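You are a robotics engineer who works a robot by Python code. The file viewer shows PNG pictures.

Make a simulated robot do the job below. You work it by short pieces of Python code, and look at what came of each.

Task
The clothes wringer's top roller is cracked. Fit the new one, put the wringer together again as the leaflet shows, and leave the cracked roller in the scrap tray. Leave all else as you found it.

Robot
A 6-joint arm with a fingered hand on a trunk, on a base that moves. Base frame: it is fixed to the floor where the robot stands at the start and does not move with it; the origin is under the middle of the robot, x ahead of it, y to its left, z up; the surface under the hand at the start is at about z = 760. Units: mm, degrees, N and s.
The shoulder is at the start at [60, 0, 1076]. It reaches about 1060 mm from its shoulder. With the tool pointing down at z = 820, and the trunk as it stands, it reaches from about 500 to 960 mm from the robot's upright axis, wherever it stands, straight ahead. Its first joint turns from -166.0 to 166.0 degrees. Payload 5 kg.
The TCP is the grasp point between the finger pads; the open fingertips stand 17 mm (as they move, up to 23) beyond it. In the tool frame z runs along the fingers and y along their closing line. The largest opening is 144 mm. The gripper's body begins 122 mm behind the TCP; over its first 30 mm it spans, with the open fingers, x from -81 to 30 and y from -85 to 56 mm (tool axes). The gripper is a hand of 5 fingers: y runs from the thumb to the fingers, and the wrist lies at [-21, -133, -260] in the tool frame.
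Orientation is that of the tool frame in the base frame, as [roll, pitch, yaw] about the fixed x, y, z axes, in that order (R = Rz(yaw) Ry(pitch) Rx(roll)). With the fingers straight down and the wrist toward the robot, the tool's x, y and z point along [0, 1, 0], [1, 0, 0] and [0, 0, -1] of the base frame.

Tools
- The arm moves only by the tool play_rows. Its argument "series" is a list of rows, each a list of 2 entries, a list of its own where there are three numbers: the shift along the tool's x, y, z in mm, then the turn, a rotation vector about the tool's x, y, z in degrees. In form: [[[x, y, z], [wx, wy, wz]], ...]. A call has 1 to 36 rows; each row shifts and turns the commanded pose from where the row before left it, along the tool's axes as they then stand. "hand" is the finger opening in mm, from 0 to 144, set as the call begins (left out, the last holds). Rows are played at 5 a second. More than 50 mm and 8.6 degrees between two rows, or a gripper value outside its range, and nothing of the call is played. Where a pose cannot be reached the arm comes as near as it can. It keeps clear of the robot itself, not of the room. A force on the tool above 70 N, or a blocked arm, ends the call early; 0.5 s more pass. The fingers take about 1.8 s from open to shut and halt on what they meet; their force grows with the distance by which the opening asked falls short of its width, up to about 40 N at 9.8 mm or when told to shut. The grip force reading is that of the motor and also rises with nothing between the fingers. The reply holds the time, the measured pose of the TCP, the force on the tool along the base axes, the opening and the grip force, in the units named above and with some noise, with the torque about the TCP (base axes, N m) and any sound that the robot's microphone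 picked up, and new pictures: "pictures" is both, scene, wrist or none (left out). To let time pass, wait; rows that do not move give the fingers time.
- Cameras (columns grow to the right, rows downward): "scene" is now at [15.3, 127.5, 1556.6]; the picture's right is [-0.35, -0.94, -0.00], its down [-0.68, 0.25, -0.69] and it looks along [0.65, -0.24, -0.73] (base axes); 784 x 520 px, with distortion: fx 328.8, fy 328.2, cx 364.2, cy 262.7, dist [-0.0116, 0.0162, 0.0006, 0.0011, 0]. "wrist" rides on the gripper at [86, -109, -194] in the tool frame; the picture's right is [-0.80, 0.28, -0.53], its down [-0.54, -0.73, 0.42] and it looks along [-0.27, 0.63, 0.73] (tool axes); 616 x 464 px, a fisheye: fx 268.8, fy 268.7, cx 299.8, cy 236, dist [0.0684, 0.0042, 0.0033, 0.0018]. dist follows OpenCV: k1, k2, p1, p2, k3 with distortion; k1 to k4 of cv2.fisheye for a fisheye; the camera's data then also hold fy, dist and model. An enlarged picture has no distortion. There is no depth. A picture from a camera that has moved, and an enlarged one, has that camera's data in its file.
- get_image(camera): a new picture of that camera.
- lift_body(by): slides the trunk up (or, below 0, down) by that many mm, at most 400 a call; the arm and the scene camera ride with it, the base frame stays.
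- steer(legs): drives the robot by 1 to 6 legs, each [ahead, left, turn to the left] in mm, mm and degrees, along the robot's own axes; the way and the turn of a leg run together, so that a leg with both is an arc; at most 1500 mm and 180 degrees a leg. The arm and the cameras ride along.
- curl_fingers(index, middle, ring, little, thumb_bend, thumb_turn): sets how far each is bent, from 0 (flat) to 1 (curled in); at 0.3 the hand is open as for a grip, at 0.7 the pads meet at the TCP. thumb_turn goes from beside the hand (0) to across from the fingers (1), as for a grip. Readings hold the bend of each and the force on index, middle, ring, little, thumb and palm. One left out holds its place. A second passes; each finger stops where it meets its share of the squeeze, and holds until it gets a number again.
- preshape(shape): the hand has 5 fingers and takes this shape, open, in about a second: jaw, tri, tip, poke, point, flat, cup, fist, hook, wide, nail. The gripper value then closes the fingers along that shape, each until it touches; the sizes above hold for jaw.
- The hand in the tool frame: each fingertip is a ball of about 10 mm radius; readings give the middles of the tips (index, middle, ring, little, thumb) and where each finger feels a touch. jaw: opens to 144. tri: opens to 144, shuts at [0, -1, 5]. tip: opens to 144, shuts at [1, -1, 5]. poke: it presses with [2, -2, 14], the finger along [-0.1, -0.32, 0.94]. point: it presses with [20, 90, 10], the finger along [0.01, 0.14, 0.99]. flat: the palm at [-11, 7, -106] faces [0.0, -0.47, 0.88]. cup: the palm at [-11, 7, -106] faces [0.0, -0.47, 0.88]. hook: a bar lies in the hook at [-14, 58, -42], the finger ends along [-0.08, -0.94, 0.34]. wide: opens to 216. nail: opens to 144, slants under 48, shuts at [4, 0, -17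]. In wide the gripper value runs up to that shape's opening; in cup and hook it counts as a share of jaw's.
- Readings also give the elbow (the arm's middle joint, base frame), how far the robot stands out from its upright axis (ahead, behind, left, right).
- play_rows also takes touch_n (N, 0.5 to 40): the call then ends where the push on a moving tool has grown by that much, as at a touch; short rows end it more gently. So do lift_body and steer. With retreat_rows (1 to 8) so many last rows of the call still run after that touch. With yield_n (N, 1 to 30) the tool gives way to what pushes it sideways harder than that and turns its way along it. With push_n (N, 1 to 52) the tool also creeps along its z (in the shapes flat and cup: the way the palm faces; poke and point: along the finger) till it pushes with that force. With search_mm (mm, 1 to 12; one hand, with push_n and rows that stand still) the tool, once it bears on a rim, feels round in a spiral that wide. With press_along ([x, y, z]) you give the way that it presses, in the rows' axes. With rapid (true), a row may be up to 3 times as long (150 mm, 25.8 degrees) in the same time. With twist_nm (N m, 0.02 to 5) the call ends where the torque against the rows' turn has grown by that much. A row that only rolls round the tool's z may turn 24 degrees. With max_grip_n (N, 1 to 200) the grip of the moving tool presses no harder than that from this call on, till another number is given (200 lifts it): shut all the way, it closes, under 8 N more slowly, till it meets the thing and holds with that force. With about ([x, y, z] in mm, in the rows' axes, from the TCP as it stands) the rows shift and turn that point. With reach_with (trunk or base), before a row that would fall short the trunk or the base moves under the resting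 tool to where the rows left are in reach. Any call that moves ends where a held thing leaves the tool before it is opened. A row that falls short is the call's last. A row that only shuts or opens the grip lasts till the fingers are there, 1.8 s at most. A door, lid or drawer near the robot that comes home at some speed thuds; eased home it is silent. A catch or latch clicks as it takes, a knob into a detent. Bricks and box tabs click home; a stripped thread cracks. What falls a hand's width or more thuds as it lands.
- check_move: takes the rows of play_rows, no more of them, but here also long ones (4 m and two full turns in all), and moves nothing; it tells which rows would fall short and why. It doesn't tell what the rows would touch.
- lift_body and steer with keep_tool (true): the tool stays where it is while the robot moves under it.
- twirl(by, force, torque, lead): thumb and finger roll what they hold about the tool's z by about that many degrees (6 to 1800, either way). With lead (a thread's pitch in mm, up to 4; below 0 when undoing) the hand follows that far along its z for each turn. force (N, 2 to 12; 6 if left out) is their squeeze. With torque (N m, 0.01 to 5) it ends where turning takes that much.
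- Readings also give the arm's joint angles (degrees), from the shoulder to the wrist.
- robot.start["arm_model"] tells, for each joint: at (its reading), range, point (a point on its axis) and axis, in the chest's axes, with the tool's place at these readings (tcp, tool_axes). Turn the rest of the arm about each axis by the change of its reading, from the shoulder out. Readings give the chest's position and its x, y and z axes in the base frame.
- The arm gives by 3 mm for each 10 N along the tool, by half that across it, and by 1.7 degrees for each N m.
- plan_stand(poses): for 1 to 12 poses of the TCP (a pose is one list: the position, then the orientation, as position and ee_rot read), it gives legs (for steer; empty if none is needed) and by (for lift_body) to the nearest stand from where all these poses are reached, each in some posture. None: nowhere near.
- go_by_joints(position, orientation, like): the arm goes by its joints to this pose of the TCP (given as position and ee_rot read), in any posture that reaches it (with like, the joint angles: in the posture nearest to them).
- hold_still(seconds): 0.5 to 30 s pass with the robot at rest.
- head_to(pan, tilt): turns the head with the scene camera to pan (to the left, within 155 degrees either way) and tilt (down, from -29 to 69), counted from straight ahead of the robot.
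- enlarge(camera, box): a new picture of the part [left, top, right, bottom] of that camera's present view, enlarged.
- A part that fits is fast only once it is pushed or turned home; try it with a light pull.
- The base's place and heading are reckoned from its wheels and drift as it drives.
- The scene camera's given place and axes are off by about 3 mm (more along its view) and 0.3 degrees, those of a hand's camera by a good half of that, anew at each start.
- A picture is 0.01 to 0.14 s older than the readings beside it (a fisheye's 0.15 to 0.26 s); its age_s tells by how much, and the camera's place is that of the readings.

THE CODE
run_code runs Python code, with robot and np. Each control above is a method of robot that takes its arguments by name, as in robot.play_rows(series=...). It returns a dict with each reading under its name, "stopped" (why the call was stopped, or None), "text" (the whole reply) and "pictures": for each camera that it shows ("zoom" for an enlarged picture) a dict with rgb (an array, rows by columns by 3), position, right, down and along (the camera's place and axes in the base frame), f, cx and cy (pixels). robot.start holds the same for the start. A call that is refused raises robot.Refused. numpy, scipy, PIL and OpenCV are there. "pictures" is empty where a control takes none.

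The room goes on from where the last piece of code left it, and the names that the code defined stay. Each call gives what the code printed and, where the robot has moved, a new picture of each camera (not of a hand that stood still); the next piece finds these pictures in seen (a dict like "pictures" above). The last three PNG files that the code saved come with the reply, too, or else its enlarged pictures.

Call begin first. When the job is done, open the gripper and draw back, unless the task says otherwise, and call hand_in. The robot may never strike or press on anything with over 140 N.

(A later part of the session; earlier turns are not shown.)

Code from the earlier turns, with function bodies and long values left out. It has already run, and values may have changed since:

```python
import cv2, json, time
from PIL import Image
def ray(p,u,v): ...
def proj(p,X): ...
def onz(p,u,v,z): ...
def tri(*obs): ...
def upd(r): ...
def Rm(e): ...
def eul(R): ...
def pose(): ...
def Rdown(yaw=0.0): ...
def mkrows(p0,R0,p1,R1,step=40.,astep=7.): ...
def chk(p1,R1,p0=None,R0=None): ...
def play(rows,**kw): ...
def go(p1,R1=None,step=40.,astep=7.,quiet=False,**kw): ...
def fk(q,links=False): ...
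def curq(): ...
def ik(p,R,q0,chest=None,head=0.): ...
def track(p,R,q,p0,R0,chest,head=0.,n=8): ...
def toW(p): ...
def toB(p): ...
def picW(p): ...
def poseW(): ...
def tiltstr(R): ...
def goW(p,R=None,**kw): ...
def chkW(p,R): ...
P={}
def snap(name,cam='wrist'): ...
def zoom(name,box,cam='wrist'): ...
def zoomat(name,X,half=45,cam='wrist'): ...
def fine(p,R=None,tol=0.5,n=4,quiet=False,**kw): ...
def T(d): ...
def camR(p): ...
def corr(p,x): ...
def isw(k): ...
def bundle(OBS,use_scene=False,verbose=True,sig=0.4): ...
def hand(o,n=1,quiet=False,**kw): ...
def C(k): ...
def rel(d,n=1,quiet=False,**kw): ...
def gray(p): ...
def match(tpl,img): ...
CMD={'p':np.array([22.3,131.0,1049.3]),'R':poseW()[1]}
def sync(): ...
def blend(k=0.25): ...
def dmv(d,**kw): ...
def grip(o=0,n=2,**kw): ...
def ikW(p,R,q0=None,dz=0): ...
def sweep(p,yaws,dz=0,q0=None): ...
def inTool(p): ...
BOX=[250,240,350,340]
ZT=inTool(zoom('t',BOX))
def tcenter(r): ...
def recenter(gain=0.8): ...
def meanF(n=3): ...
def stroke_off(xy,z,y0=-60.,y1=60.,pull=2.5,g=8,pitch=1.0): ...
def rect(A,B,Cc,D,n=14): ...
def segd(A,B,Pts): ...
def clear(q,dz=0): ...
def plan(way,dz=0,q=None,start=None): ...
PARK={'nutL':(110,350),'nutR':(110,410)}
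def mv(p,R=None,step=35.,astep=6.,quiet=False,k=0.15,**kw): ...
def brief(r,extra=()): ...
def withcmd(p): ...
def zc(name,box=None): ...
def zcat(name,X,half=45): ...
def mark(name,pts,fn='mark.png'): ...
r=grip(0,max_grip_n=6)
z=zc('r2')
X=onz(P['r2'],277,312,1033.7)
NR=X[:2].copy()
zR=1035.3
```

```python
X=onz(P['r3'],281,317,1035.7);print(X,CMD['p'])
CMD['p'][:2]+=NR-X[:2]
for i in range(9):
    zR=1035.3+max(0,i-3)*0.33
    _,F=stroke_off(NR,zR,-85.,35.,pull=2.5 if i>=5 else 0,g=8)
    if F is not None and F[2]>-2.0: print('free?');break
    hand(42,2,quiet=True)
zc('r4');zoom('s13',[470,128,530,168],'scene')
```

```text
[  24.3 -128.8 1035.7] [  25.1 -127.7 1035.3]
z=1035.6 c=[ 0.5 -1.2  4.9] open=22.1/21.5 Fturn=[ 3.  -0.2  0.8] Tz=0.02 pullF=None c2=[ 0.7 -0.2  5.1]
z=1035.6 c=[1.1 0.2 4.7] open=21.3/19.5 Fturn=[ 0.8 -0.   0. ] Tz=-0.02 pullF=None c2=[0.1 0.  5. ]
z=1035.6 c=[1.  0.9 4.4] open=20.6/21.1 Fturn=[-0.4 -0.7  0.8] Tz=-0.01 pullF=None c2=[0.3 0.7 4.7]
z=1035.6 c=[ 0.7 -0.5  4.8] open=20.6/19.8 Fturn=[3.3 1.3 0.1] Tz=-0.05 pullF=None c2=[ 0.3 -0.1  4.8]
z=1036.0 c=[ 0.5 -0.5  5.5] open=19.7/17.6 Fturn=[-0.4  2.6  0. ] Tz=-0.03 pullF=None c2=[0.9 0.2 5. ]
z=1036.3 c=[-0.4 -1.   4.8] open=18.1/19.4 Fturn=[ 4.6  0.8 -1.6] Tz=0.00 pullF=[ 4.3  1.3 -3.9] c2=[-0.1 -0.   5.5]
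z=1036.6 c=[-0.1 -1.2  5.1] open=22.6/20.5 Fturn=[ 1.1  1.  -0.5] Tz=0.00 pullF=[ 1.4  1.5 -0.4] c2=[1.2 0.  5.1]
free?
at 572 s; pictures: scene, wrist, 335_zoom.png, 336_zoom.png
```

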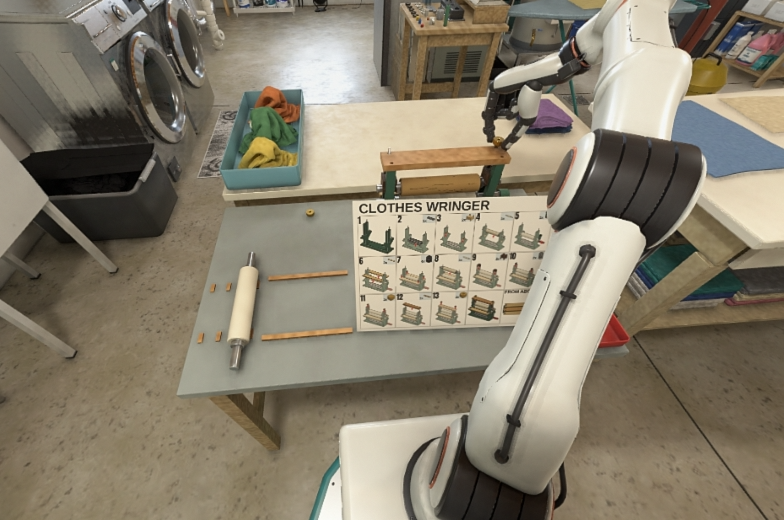

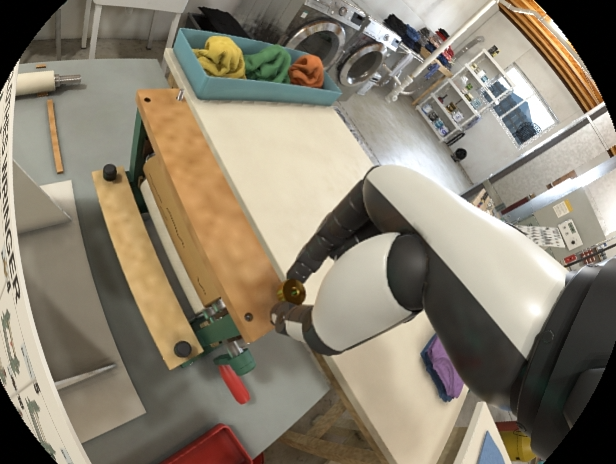

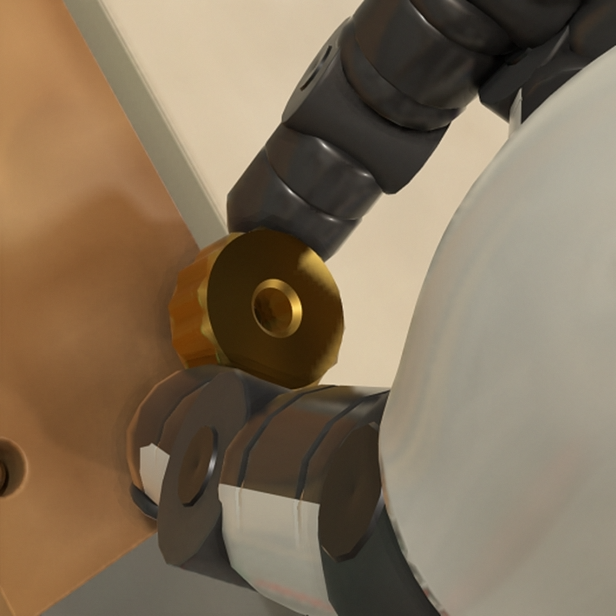

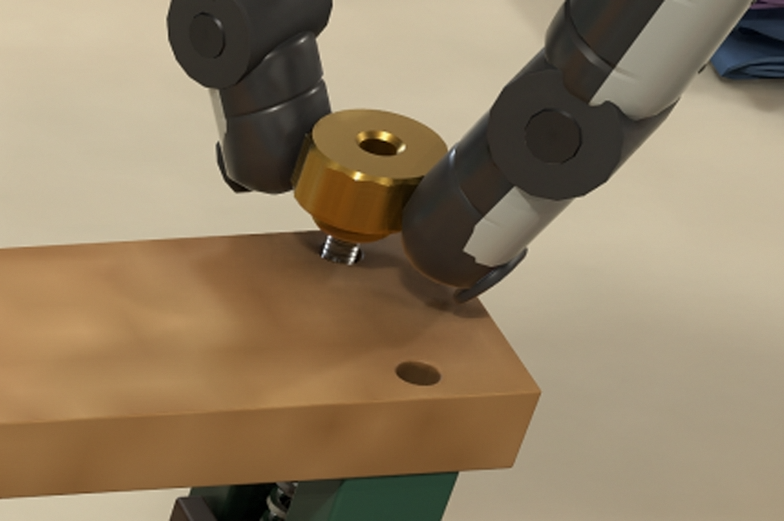

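```python
for i in range(3):
    r=dmv([0,0,3],quiet=True,k=0.1);F,r=meanF();print(CMD['p'],F,tcenter(r),r['opening'])
    if F[2]<-3: raise SystemExit
r=dmv([0,0,10],step=4)
r=mv([*NR,1095],35.)
def park(xy,zguess,yaw=-30.,openw=42,name='p',touch=1.5,zhi=1095):
    r=mv([20,330,zhi],yaw,quiet=True)
    r=mv([*xy,zguess+55],yaw,quiet=True)
    r=mv([*xy,zguess+8],yaw,step=15,quiet=True)
    r=mv([*xy,zguess-8],yaw,step=1.2,touch_n=touch)
    zt=CMD['p'][2]
    return zt
zt=park(PARK['nutR'],777.5)
zc('r5')
hand(30,2,quiet=True);hand(42,2,quiet=True)
r=mv([*PARK['nutR'],840],-30.,step=15)
zcat('r6',[110,380,770],60)
```

```text
[  25.2 -127.9 1042. ] [ 1.   1.  -0.7] [ 0.5 -0.3  5. ] 20.5
[  25.1 -128.  1044.9] [ 0.2 -0.2  0.2] [ 1.1 -0.5  4.8] 20.4
[  25.1 -128.1 1047.8] [-0.3 -0.4 -0.5] [1. 0. 5.] 21.4
t=576 W=[  25.8 -128.4 1055.9] yaw=35.2 z=(0.004,-0.003) F=[ 0.7  0.8 -0.1] T=[-0.02, 0.02, 0.01] open=21.4 ff=[6.9, 0.0, 0.0, 0.0, 6.8, 0.1] | touch: [[0.4, 12.3, 6.4], None, None, None, [1.1, -12.6, 4.5]]
t=577 W=[  25.4 -129.4 1093.8] yaw=35.2 z=(-0.004,-0.003) F=[-1.   0.2  0.1] T=[-0.01, -0.01, 0.0] open=21.4 ff=[6.8, 0.0, 0.0, 0.0, 6.9, 0.1] | touch: [[-0.2, 11.5, 6.2], None, None, None, [1.2, -13.5, 4.1]]
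t=586 W=[109.5 408.4 777.8] yaw=-29.9 z=(-0.002,-0.001) F=[-0.   0.5  0.5] T=[-0.01, 0.01, 0.03] open=21.1 ff=[7.6, 0.1, 0.1, 0.1, 7.3, 0.0] STOP:stopped in row 7: the force on the tool changed by as much as was asked; the commanded pose now lies on the ro | touch: [[0.7, 11.5, 6.8], None, None, None, [1.8, -13.5, 4.8]]
t=590 W=[109.9 409.8 839.5] yaw=-29.9 z=(-0.002,-0.001) F=[-0.3 -0.1  0.1] T=[0.02, 0.03, -0.03] open=42.9 ff=[0.0, 0.0, 0.0, 0.1, 0.0, 0.1]
at 590 s; pictures: scene, wrist, 350_zoom.png, 355_zoom.png
```

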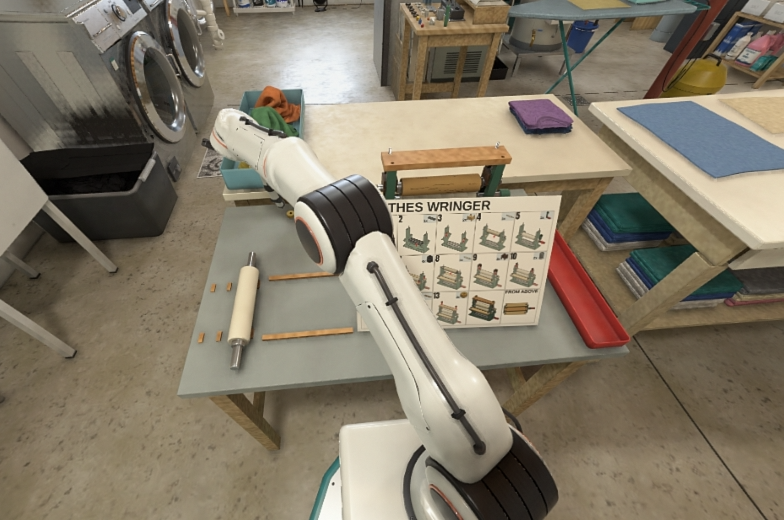

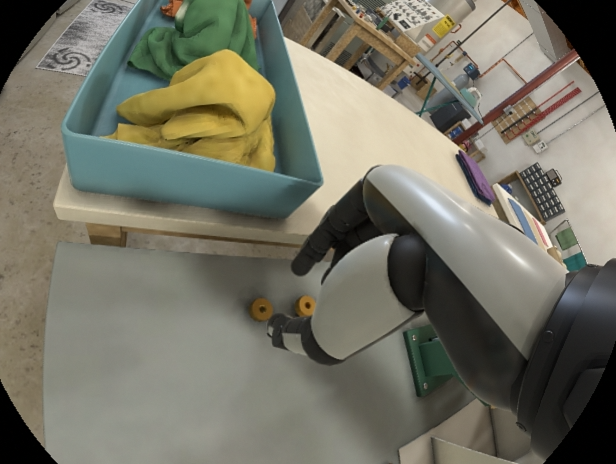

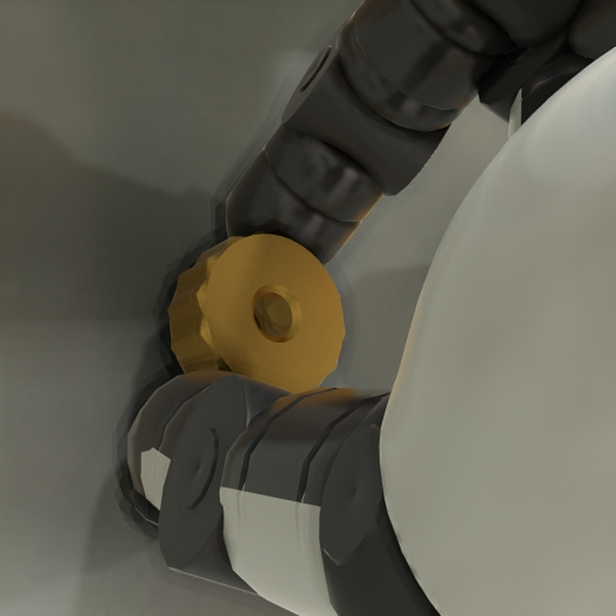

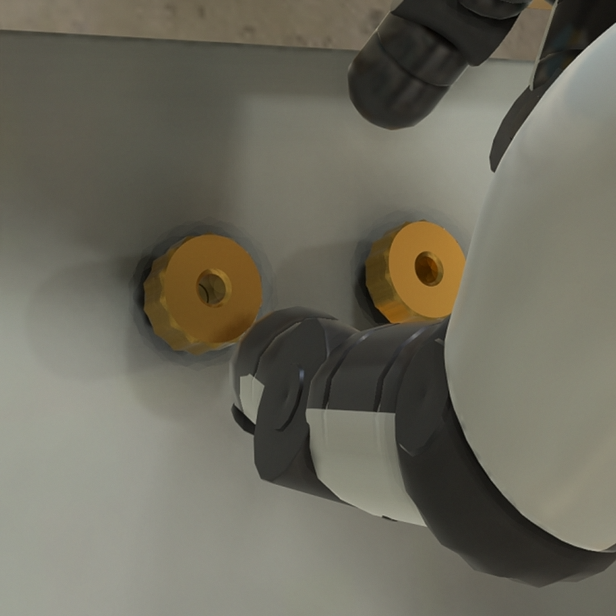

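```python
print(onz(P['r6'],214,287,777),onz(P['r6'],430,267,777))
r=mv([20,330,1095],-30.)
r=upd(robot.preshape(shape='tri'));brief(r,['fingertips'])
r=hand(56,3);r=hand(84,3)
WY=0.44
r=mv([4,1.7,1095],WY)
r=mv([4,1.7,1050],WY)
r=mv([4,1.7,1040],WY)
snap('b0');zcat('b1',[4,100,1017],70)
plan([([4,1.7,1100],0),([-100,330,1100],-90),([-215,370,1000],-90),([-215,370,785],-90)])
```

```text
[108.7 410.8 777. ] [111.1 351.1 777. ]
t=592 W=[  21.5  329.1 1092.6] yaw=-29.9 z=(0.000,-0.000) F=[-0.4  0.3  0.1] T=[-0.0, 0.01, 0.01] open=42.9 ff=[0.0, 0.0, 0.0, 0.0, 0.0, 0.0]
t=593 W=[  21.7  329.  1094.3] yaw=-29.9 z=(-0.001,-0.002) F=[ 0.3 -0.2 -0.2] T=[0.02, -0.02, -0.01] open=132.6 ff=[0.1, 0.0, 0.0, 0.1, 0.0, 0.0] | fingertips: [[12.3, 77.7, 6.5], [-12.4, 71.1, 6.5], [-34.7, -10.4, -78.9], [-52.2, -11.3, -88.4], [0.0, -78.9, 4.0]]
t=596 W=[  21.6  329.  1094.4] yaw=-29.9 z=(-0.001,-0.002) F=[ 0.2 -0.2  0.1] T=[-0.0, 0.05, 0.01] open=55.7 ff=[0.0, 0.0, 0.0, 0.1, 0.0, 0.0] | mean force: [0.01, 0.12, -0.17] | fingertips: [[14.2, 38.4, 7.2], [-12.0, 37.6, 5.9], [-34.4, -9.9, -77.5], [-51.0, -11.3, -88.2], [-0.4, -39.6, 3.9]]
t=597 W=[  21.6  329.  1094.4] yaw=-29.9 z=(-0.001,-0.002) F=[-0.2  0.3  0.8] T=[0.03, 0.02, -0.01] open=82.4 ff=[0.0, 0.1, 0.0, 0.0, 0.1, 0.0] | mean force: [-0.05, -0.12, -0.12] | fingertips: [[13.4, 51.1, 6.2], [-12.2, 51.9, 5.7], [-34.4, -9.9, -77.5], [-51.0, -11.3, -88.2], [0.2, -53.2, 4.6]]
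t=600 W=[   2.6   -0.6 1095.7] yaw=0.4 z=(-0.002,0.005) F=[ 0.  -0.5  0.2] T=[0.07, 0.04, -0.03] open=82.6 ff=[0.1, 0.1, 0.0, 0.0, 0.0, 0.1]
t=601 W=[   5.4    3.7 1046.9] yaw=0.5 z=(-0.005,0.002) F=[ 0.3  0.4 -0.2] T=[0.01, 0.0, -0.01] open=82.6 ff=[0.1, 0.1, 0.1, 0.0, 0.0, 0.1]
t=602 W=[   3.1    3.  1038.5] yaw=0.5 z=(-0.005,0.003) F=[-0.4  0.8 -0.7] T=[-0.03, 0.0, -0.02] open=82.6 ff=[0.0, 0.1, 0.0, 0.0, 0.0, 0.1]
[   4.     1.7 1100. ] yaw=0.0 [ 13.8  10.2  79.1  -7.5  64.4 -34.1] err 0.0 minJ6 59 {'leaf': (115, 'thumb'), 'wr': (57, 'thumb'), 'bin': (487, 'palm')}
[-100.  330. 1100.] yaw=-90.0 [ -35.5   31.9   48.7 -108.   164.    40.1] err 2.7 minJ6 62 {'leaf': (106, 'thumb'), 'wr': (89, 'thumb'), 'bin': (388, 'thumb')}
[-215.  370. 1000.] yaw=-90.0 [-45.8  18.6  81.9 -76.1 134.9  84.4] err 0.0 minJ6 135 {'leaf': (104, 'palm'), 'wr': (197, 'palm'), 'bin': (401, 'thumb')}
[-215.  370.  785.] yaw=-90.0 [-45.8  29.8  97.3 -55.2  98.7 115.8] err 0.0 minJ6 99 {'leaf': (68, 'palm'), 'wr': (199, 'palm'), 'bin': (342, 'cam')}
at 602 s; pictures: scene, wrist, 366_zoom.png
```

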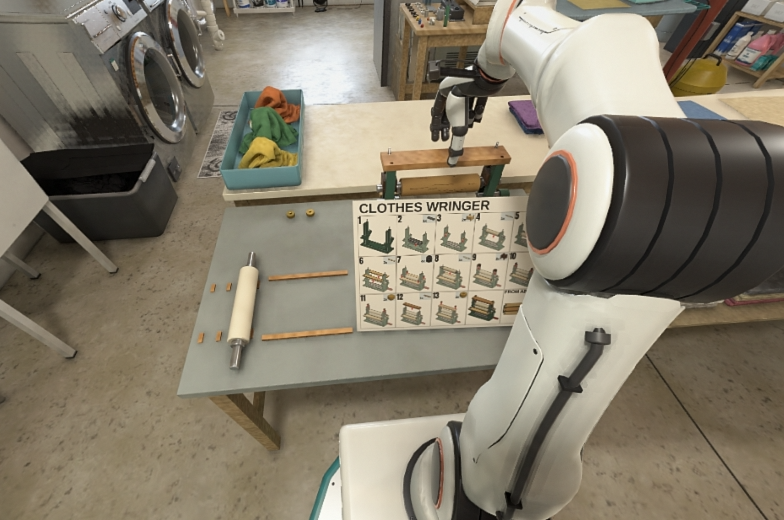

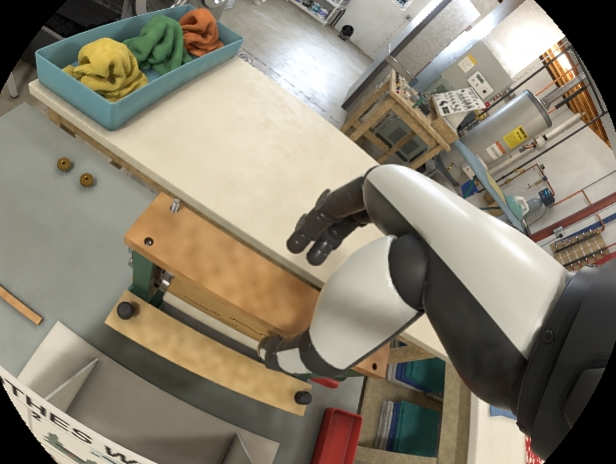

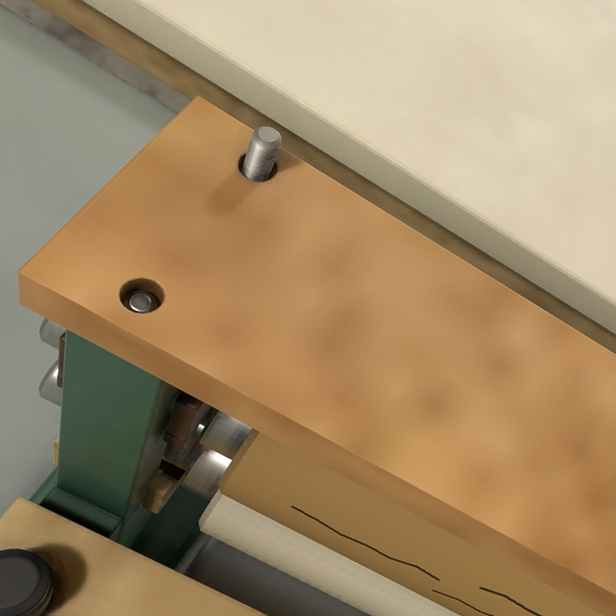

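```python
print(onz(P['b1'],142,295,1017),onz(P['b1'],258,166,1017),onz(P['b1'],267,135,1030.5))
r=mv([4,1.7,1014.5],WY,step=5,touch_n=3)
r=grip(0,3,max_grip_n=16)
BL=[105,175,205,275];BR=[350,325,420,395]
snap('b2');zc('b2L',BL);zc('b2R',BR);zoom('sb2',[370,130,520,200],'scene')
```

```text
[ -17.3  129.4 1017. ] [  22.9  129.8 1017. ] [  22.7  130.1 1030.5]
t=603 W=[   2.3    2.2 1014.6] yaw=0.5 z=(-0.005,0.002) F=[-0.1  0.6 -1.2] T=[-0.01, 0.02, -0.01] open=82.6 ff=[0.0, 0.1, 0.0, 0.0, 0.0, 0.0]
t=606 W=[   2.8    2.3 1014.4] yaw=0.6 z=(-0.005,0.002) F=[1.6 0.2 0. ] T=[-0.01, -0.04, -0.02] open=51.0 ff=[7.8, 7.8, 0.0, 0.0, 14.1, 0.0] | mean force: [0.71, -0.14, 0.03] | touch: [[12.7, 28.9, 6.0], [-12.9, 28.0, 6.1], None, None, [-0.3, -28.0, 3.8]]
   tips [12.5, 35.8, 6.1] [-0.3, -36.0, 3.7]
at 606 s; pictures: scene, wrist, 371_zoom.png, 372_zoom.png, 373_zoom.png
```

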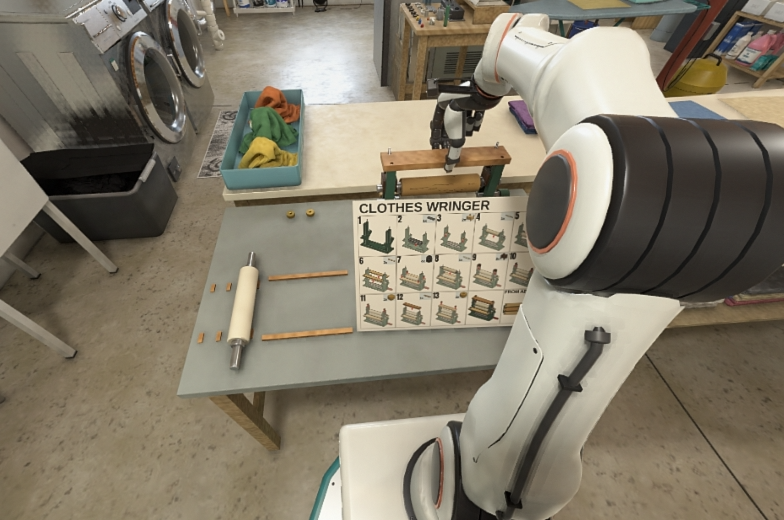

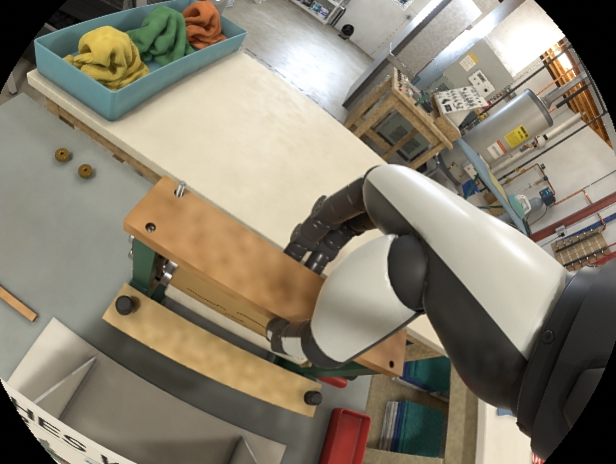

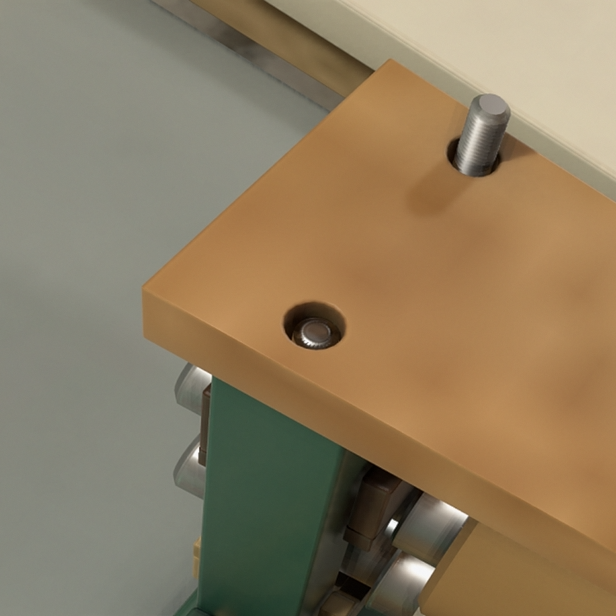

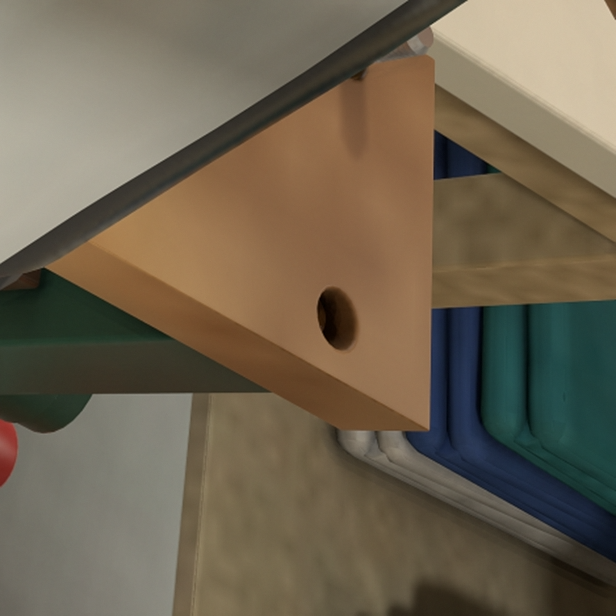

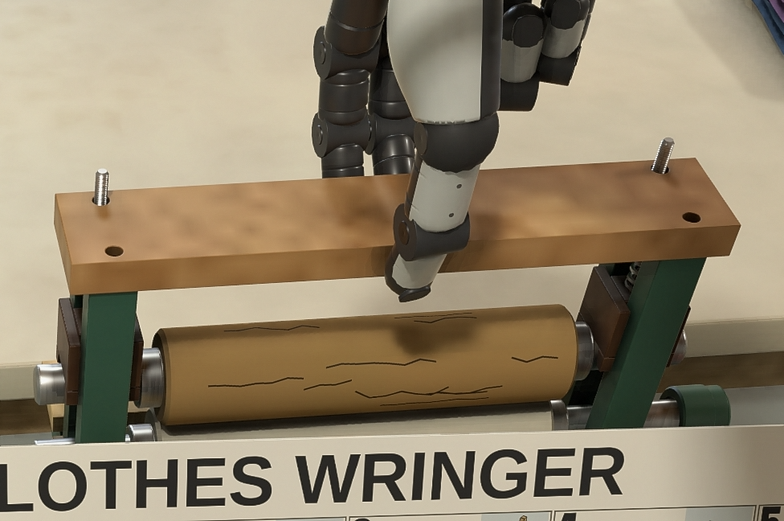

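```python
BAR0=CMD['p'].copy()
for dz in (3,4,5,6,6,6,6):
    r=dmv([0,0,dz],step=3,quiet=True,k=0);F,r=meanF(2);print(CMD['p'],poseW()[0],F,r['wrist_torque'],r['finger forces'])
    if F[2]<-7: break
snap('b3');zc('b3L',BL);zc('b3R',BR);zoom('sb3',[370,120,520,200],'scene')
```

```text
[   3.7    1.8 1017.5] [   4.1    1.4 1016.4] [-0.1 -0.1 -0.6] [0.0, -0.01, -0.02] [7.3, 7.4, 0.0, 0.1, 15.0, 0.0]
[   3.7    1.8 1021.5] [   5.1    2.  1020.6] [-0.  -0.2 -1.9] [0.01, -0.02, 0.01] [7.5, 7.5, 0.0, 0.0, 15.0, 0.0]
[   3.7    1.8 1026.5] [   4.4    1.5 1025.8] [-0.1 -0.1 -1.8] [0.03, 0.05, -0.01] [7.5, 7.5, 0.1, 0.0, 14.9, 0.0]
[   3.7    1.8 1032.5] [   4.     1.4 1032.3] [ 0.4 -0.5 -1.3] [0.0, 0.01, 0.0] [7.7, 7.8, 0.1, 0.0, 14.7, 0.0]
[   3.7    1.8 1038.5] [   3.     2.7 1038.7] [ 1.4  1.4 -2.7] [0.03, 0.02, 0.0] [7.8, 8.0, 0.0, 0.0, 14.6, 0.0]
[   3.7    1.8 1044.5] [   3.9    1.6 1042.6] [-0.3 -0.  -2.1] [0.0, 0.02, -0.02] [7.5, 7.6, 0.0, 0.0, 15.0, 0.0]
[   3.7    1.8 1050.5] [   4.3    0.4 1050.4] [ 0.1  0.  -1.6] [0.01, -0.01, 0.01] [7.5, 7.6, 0.0, 0.1, 15.0, 0.0]
at 614 s; pictures: scene, wrist, 390_zoom.png, 391_zoom.png, 392_zoom.png
```

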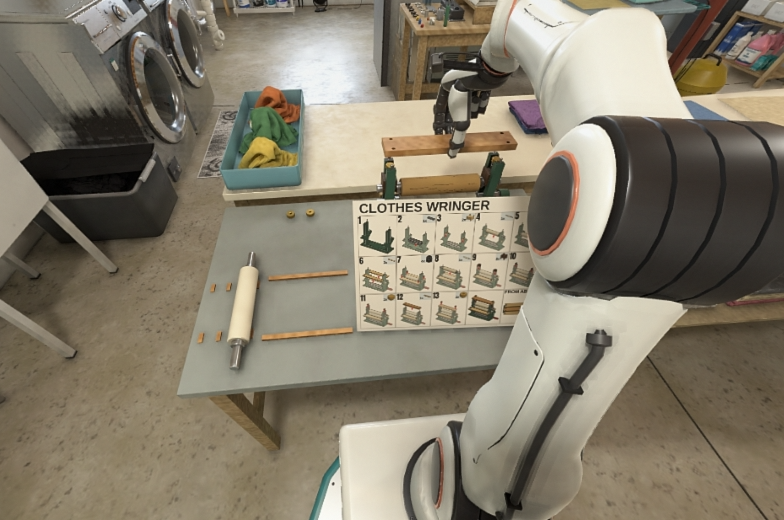

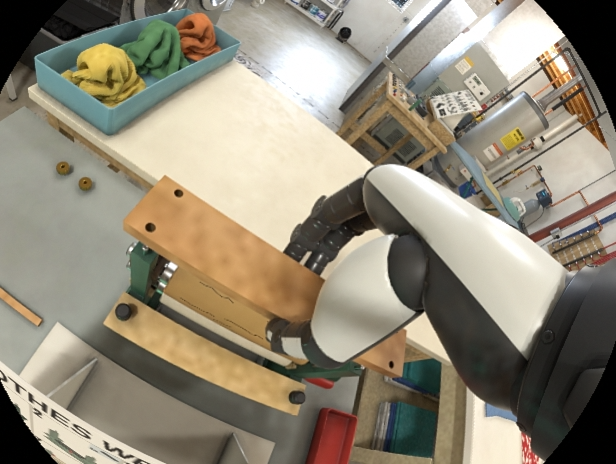

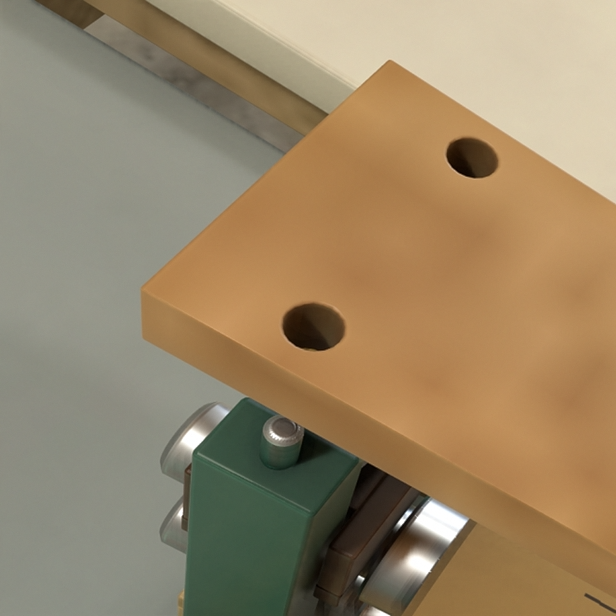

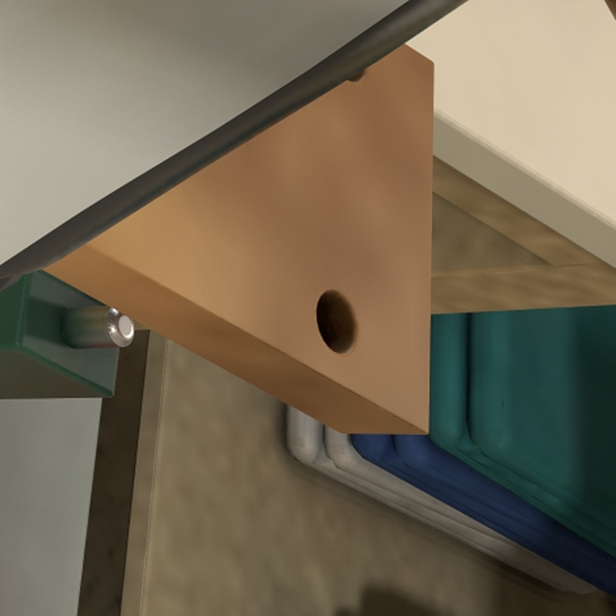

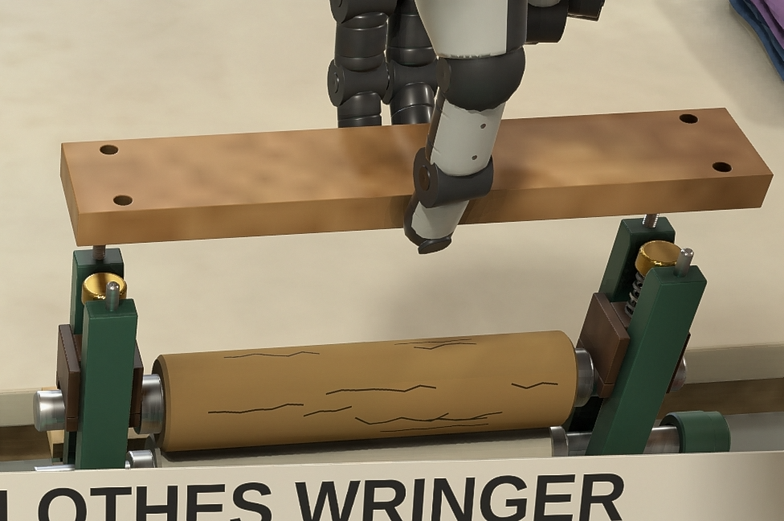

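```python
way=[([4,1.7,1090],WY),([-100,300,1085],-45.),([-200,390,1075],-65.),([-215,385,1000],-80.),([-215,372,900],-90.),([-215,372,810],-90.)]
plan(way)
for p,y in way: r=mv(p,y,step=25,astep=5)
snap('b4')
```

```text
[   4.     1.7 1090. ] yaw=0.4 [ 13.9  10.   80.6  -6.5  62.8 -34.6] err 0.0 minJ6 60 {'leaf': (115, 'thumb'), 'wr': (57, 'thumb'), 'bin': (488, 'palm')}
[-100.  300. 1085.] yaw=-45.0 [-33.6   8.3  83.4 -66.7  98.4  52. ] err 0.0 minJ6 60 {'leaf': (85, 'thumb'), 'wr': (80, 'thumb'), 'bin': (406, 'palm')}
[-200.  390. 1075.] yaw=-65.0 [-48.7  13.6  78.1 -80.5 128.8  64.3] err 0.0 minJ6 113 {'leaf': (121, 'palm'), 'wr': (200, 'palm'), 'bin': (435, 'palm')}
[-215.  385. 1000.] yaw=-80.0 [-48.2  17.1  83.9 -74.7 128.2  82.2] err 0.0 minJ6 128 {'leaf': (119, 'palm'), 'wr': (243, 'palm'), 'bin': (452, 'thumb')}
[-215.  372.  900.] yaw=-90.0 [-45.9  22.2  91.2 -63.5 116.3 101.5] err 0.0 minJ6 116 {'leaf': (84, 'palm'), 'wr': (223, 'palm'), 'bin': (382, 'cam')}
[-215.  372.  810.] yaw=-90.0 [-45.9  28.   96.2 -56.6 102.4 113. ] err 0.0 minJ6 102 {'leaf': (71, 'palm'), 'wr': (201, 'palm'), 'bin': (348, 'cam')}
t=615 W=[   5.3   -0.9 1090.8] yaw=0.5 z=(0.005,0.000) F=[-1.5 -0.  -1.2] T=[0.02, 0.03, 0.04] open=50.9 ff=[7.4, 7.5, 0.1, 0.0, 15.0, 0.0] | touch: [[12.7, 27.7, 6.3], [-12.9, 28.5, 5.8], None, None, [0.7, -28.1, 4.7]]
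t=618 W=[-100.   297.6 1084.1] yaw=-45.2 z=(0.001,-0.001) F=[ 0.9  0.4 -2.3] T=[0.0, 0.03, 0.0] open=50.5 ff=[7.5, 7.7, 0.0, 0.0, 15.0, 0.0] | touch: [[11.9, 27.5, 5.9], [-12.8, 28.4, 6.5], None, None, [0.0, -27.1, 4.4]]
t=621 W=[-198.7  390.4 1075.6] yaw=-65.0 z=(0.001,-0.002) F=[-0.1  0.9 -2. ] T=[0.0, -0.02, 0.0] open=50.5 ff=[7.4, 7.7, 0.0, 0.0, 15.0, 0.0] | touch: [[11.5, 28.0, 6.2], [-12.3, 28.1, 4.9], None, None, [0.2, -27.7, 4.2]]
t=622 W=[-215.9  385.1  999.3] yaw=-80.0 z=(0.001,-0.003) F=[-0.6 -0.  -1.7] T=[-0.05, -0.01, -0.01] open=50.5 ff=[7.3, 7.6, 0.0, 0.1, 15.0, 0.1] | touch: [[12.1, 28.3, 6.1], [-13.2, 27.8, 5.3], None, None, [0.1, -28.5, 3.9]]
t=623 W=[-214.7  370.5  899.9] yaw=-90.1 z=(-0.000,-0.002) F=[ 0.1  0.6 -1.8] T=[-0.04, 0.03, 0.01] open=50.5 ff=[7.5, 7.6, 0.0, 0.0, 15.0, 0.0] | touch: [[12.0, 28.3, 5.5], [-12.9, 27.9, 4.3], None, None, [0.0, -27.7, 3.4]]
t=624 W=[-213.2  371.9  807.7] yaw=-90.0 z=(-0.002,-0.003) F=[-0.3 -0.2 -1.4] T=[0.02, -0.03, 0.01] open=50.5 ff=[7.3, 7.6, 0.0, 0.0, 14.9, 0.0] | touch: [[13.3, 28.2, 5.8], [-13.4, 27.6, 6.4], None, None, [0.0, -28.0, 4.2]]
at 624 s; pictures: scene, wrist
```

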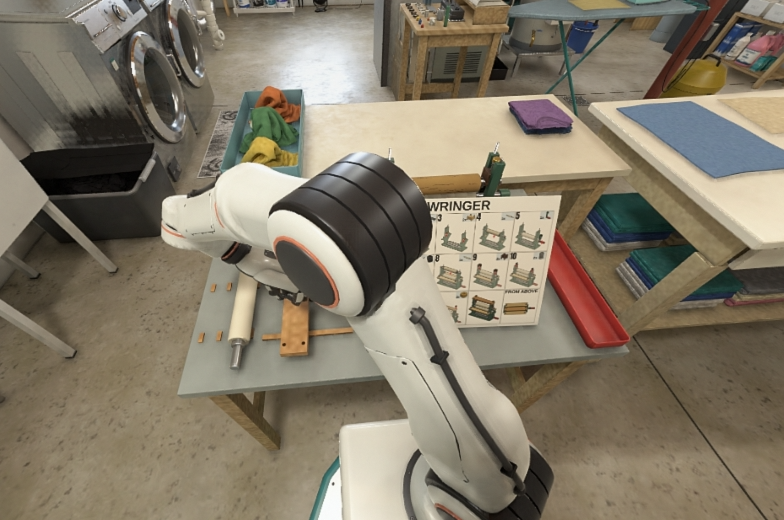

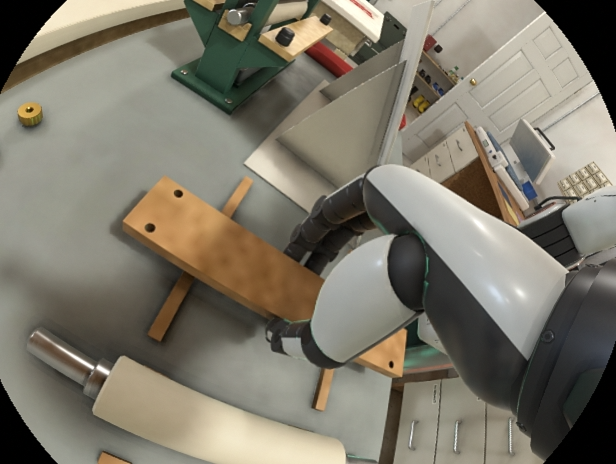

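```python
r=mv([-215,360,792],-90.,step=10)
r=mv([-215,360,772],-90.,step=1.2,touch_n=2.5)
BARPARK=CMD['p'].copy();print(BARPARK)
F,r=meanF();print(F)
zc('b5L',BL);zc('b5R',BR)
hand(62,2);hand(82,2)
zc('b6L',BL)
r=mv([-215,360,860],-90.,step=15)
snap('b7')
```

```text
t=626 W=[-215.5  361.5  791.9] yaw=-90.0 z=(-0.002,-0.002) F=[-0.2 -0.6 -1.5] T=[-0.04, 0.04, -0.03] open=50.5 ff=[7.4, 7.6, 0.0, 0.0, 15.0, 0.1] | touch: [[12.5, 28.2, 7.0], [-13.2, 27.2, 5.1], None, None, [-0.8, -28.3, 4.4]]
t=628 W=[-214.3  359.3  779.6] yaw=-90.0 z=(-0.002,-0.002) F=[-0.2 -0.5  0.1] T=[0.03, -0.0, 0.0] open=50.8 ff=[7.4, 7.5, 0.0, 0.1, 15.3, 0.0] STOP:stopped in row 11: the force on the tool changed by as much as was asked; the commanded pose now lies on the r | touch: [[11.6, 28.1, 6.3], [-13.1, 28.5, 4.7], None, None, [0.2, -28.2, 3.8]]
[-215.   360.1  779.6]
[-0.4 -0.1 -0.7]
t=630 W=[-214.   359.2  779.7] yaw=-90.0 z=(-0.002,-0.002) F=[0.5 0.1 0.6] T=[0.0, -0.02, 0.03] open=61.6 ff=[0.0, 0.0, 0.0, 0.0, 0.0, 0.0] | mean force: [-0.02, -0.12, 0.03] | fingertips: [[12.0, 41.2, 5.7], [-12.3, 40.8, 6.3], [-34.4, -10.5, -81.1], [-51.9, -11.3, -90.1], [0.2, -43.1, 3.6]]
t=631 W=[-214.   359.2  779.7] yaw=-90.0 z=(-0.002,-0.002) F=[-0.5 -0.2  0.4] T=[0.02, 0.0, -0.02] open=80.3 ff=[0.0, 0.0, 0.1, 0.0, 0.0, 0.0] | mean force: [-0.13, 0.07, -0.05] | fingertips: [[12.1, 51.2, 6.3], [-11.2, 50.7, 5.9], [-34.5, -10.8, -78.6], [-52.7, -11.5, -88.5], [-1.1, -52.2, 3.6]]
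t=633 W=[-214.6  361.6  862.2] yaw=-90.0 z=(-0.002,-0.002) F=[-0.6 -0.2 -0.5] T=[-0.01, 0.01, -0.01] open=80.3 ff=[0.0, 0.0, 0.0, 0.1, 0.0, 0.1]
at 633 s; pictures: scene, wrist, 405_zoom.png, 406_zoom.png, 409_zoom.png
```

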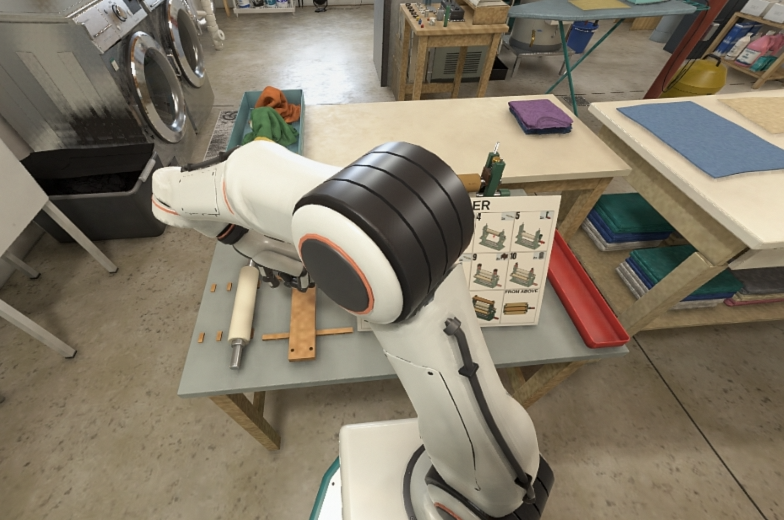

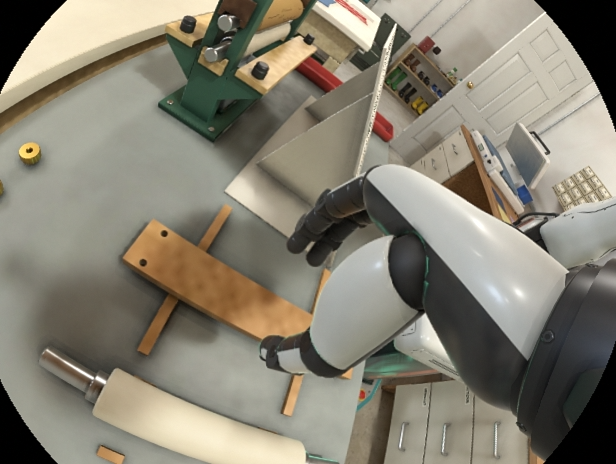

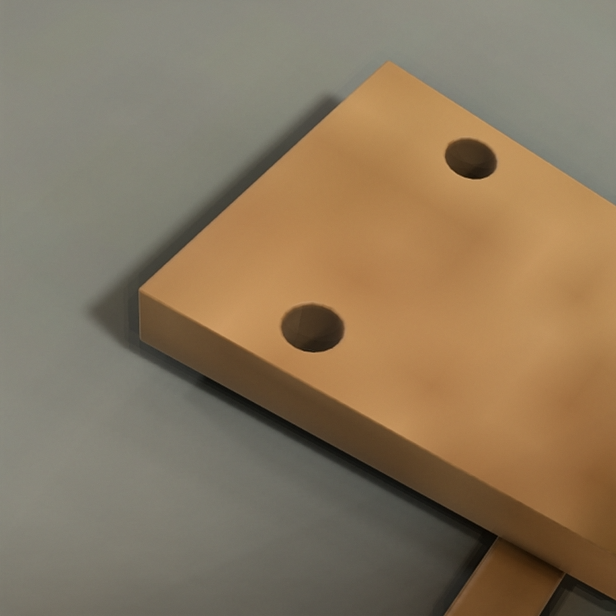

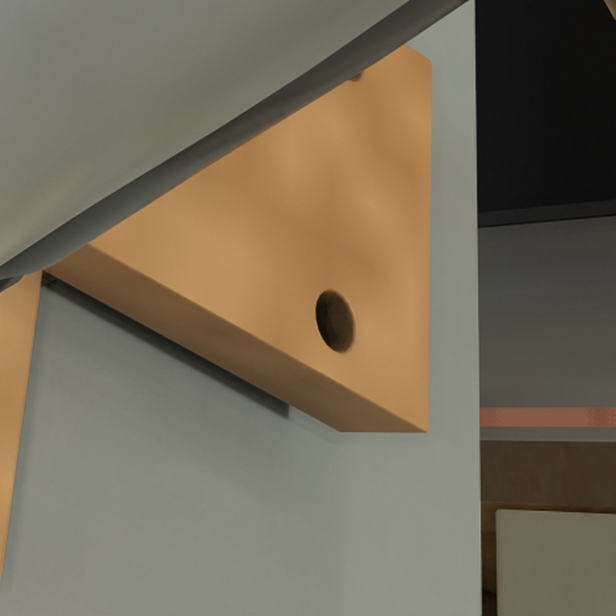

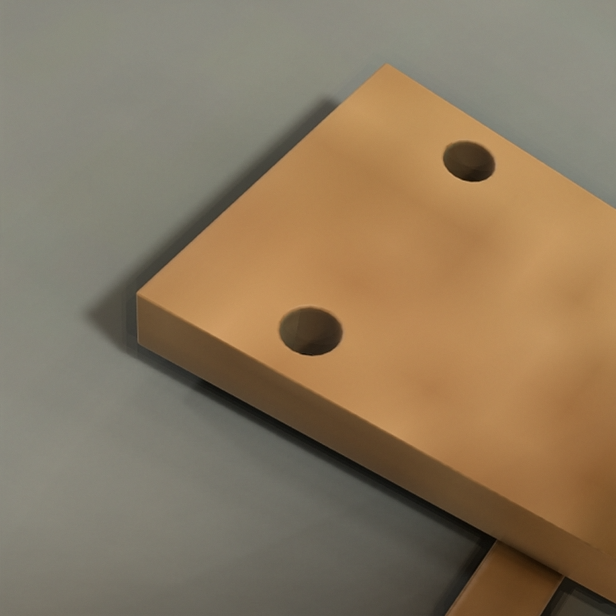

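```python
way=[([-215,380,960],-90.),([-60,340,960],-90.)]
plan(way+[([-50,290,930],-90.),([-20,230,1050],-90.),([4,131.5,1060],-90.),([4,131.5,1000],-90.),([4,131.5,1060],-90.),([5,-128,1060],-90.),([5,-128,960],-90.)])
for p,y in way: r=mv(p,y,quiet=True)
r=upd(robot.preshape(shape='tip'));hand(42,3)
r=mv([-50,290,930],-90.);r=mv([-50,280,920],-90.)
zcat('c1',[3,131.5,990],45)
r=mv([-20,230,1050],-90.);r=mv([-20,200,1050],-90.)
zcat('c2',[3,131.5,995],40)
r=mv([3,131.5,1052],-90.)
zcat('c3',[3,131.5,995],40)
```

```text
[-215.  380.  960.] yaw=-90.0 [-46.4  20.9  84.5 -70.6 127.9  91.7] err 0.0 minJ6 118 {'leaf': (85, 'palm'), 'wr': (225, 'palm'), 'bin': (387, 'cam')}
[-60. 340. 960.] yaw=-90.0 [-34.1  38.1  58.5 -78.7 131.3  74.4] err 0.0 minJ6 128 {'leaf': (60, 'palm'), 'wr': (121, 'palm'), 'bin': (285, 'thumb')}
[-50. 290. 930.] yaw=-90.0 [-30.   34.8  67.9 -72.2 119.5  81.3] err 0.0 minJ6 119 {'leaf': (37, 'palm'), 'wr': (67, 'palm'), 'bin': (268, 'cam')}
[ -20.  230. 1050.] yaw=-90.0 [-24.   35.2  50.6 -87.4 137.7  55. ] err 0.0 minJ6 127 {'leaf': (59, 'palm'), 'wr': (52, 'palm'), 'bin': (286, 'thumb')}
[   4.   131.5 1060. ] yaw=-90.0 [-14.9  33.   52.7 -82.6 128.5  53.5] err 0.0 minJ6 129 {'leaf': (121, 'palm'), 'wr': (52, 'thumb'), 'bin': (329, 'thumb')}
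[   4.   131.5 1000. ] yaw=-90.0 [-14.9  31.8  62.9 -74.9 117.1  65.7] err 0.0 minJ6 117 {'leaf': (100, 'palm'), 'wr': (4, 'thumb'), 'bin': (320, 'thumb')}
[   4.   131.5 1060. ] yaw=-90.0 [-14.9  33.   52.7 -82.6 128.5  53.5] err 0.0 minJ6 122 {'leaf': (116, 'palm'), 'wr': (25, 'thumb'), 'bin': (334, 'thumb')}
[   5. -128. 1060.] yaw=-90.0 [  9.1  29.9  57.5 -69.7 105.1  48.2] err 0.0 minJ6 105 {'leaf': (136, 'palm'), 'wr': (49, 'thumb'), 'bin': (381, 'thumb')}
[   5. -128.  960.] yaw=-90.0 [  9.1  29.5  72.  -64.5  90.1  63.4] err 0.0 minJ6 90 {'leaf': (97, 'palm'), 'wr': (-28, 'palm'), 'bin': (477, 'cam')}
t=640 W=[-60.9 340.5 960.5] yaw=-90.0 z=(-0.000,-0.003) F=[ 0.8 -0.2  0. ] T=[0.02, -0.01, 0.01] open=42.0 ff=[0.0, 0.1, 0.0, 0.0, 0.0, 0.0] | mean force: [0.03, 0.06, -0.12] | fingertips: [[0.0, 30.8, 5.5], [-12.7, -4.9, -67.0], [-35.1, -9.6, -77.9], [-52.7, -11.5, -88.5], [0.4, -33.8, 3.5]]
t=640 W=[-49.4 291.1 931.4] yaw=-89.8 z=(-0.002,0.002) F=[-0.9 -0.1  0.4] T=[-0.04, -0.01, 0.02] open=42.0 ff=[0.0, 0.0, 0.0, 0.1, 0.1, 0.1]
t=641 W=[-49.2 280.5 918.8] yaw=-89.8 z=(-0.002,-0.000) F=[ 0.9 -0.2  0.5] T=[0.01, -0.09, 0.0] open=42.0 ff=[0.0, 0.1, 0.0, 0.0, 0.0, 0.0]
t=642 W=[ -20.4  230.9 1049.9] yaw=-89.8 z=(-0.002,0.002) F=[ 0.6  0.4 -0.3] T=[-0.03, 0.01, -0.01] open=42.0 ff=[0.1, 0.1, 0.1, 0.0, 0.1, 0.0]
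t=643 W=[ -20.4  202.2 1047.6] yaw=-89.8 z=(-0.002,0.002) F=[-0.7 -0.7  0. ] T=[-0.04, 0.0, 0.02] open=42.0 ff=[0.1, 0.0, 0.0, 0.0, 0.0, 0.0]
t=644 W=[   0.4  129.3 1051.6] yaw=-89.8 z=(-0.004,0.003) F=[ 0.3 -0.2 -0.4] T=[-0.01, -0.03, 0.03] open=42.0 ff=[0.1, 0.1, 0.0, 0.0, 0.0, 0.0]
at 644 s; pictures: scene, wrist, 420_zoom.png, 424_zoom.png, 427_zoom.png
```

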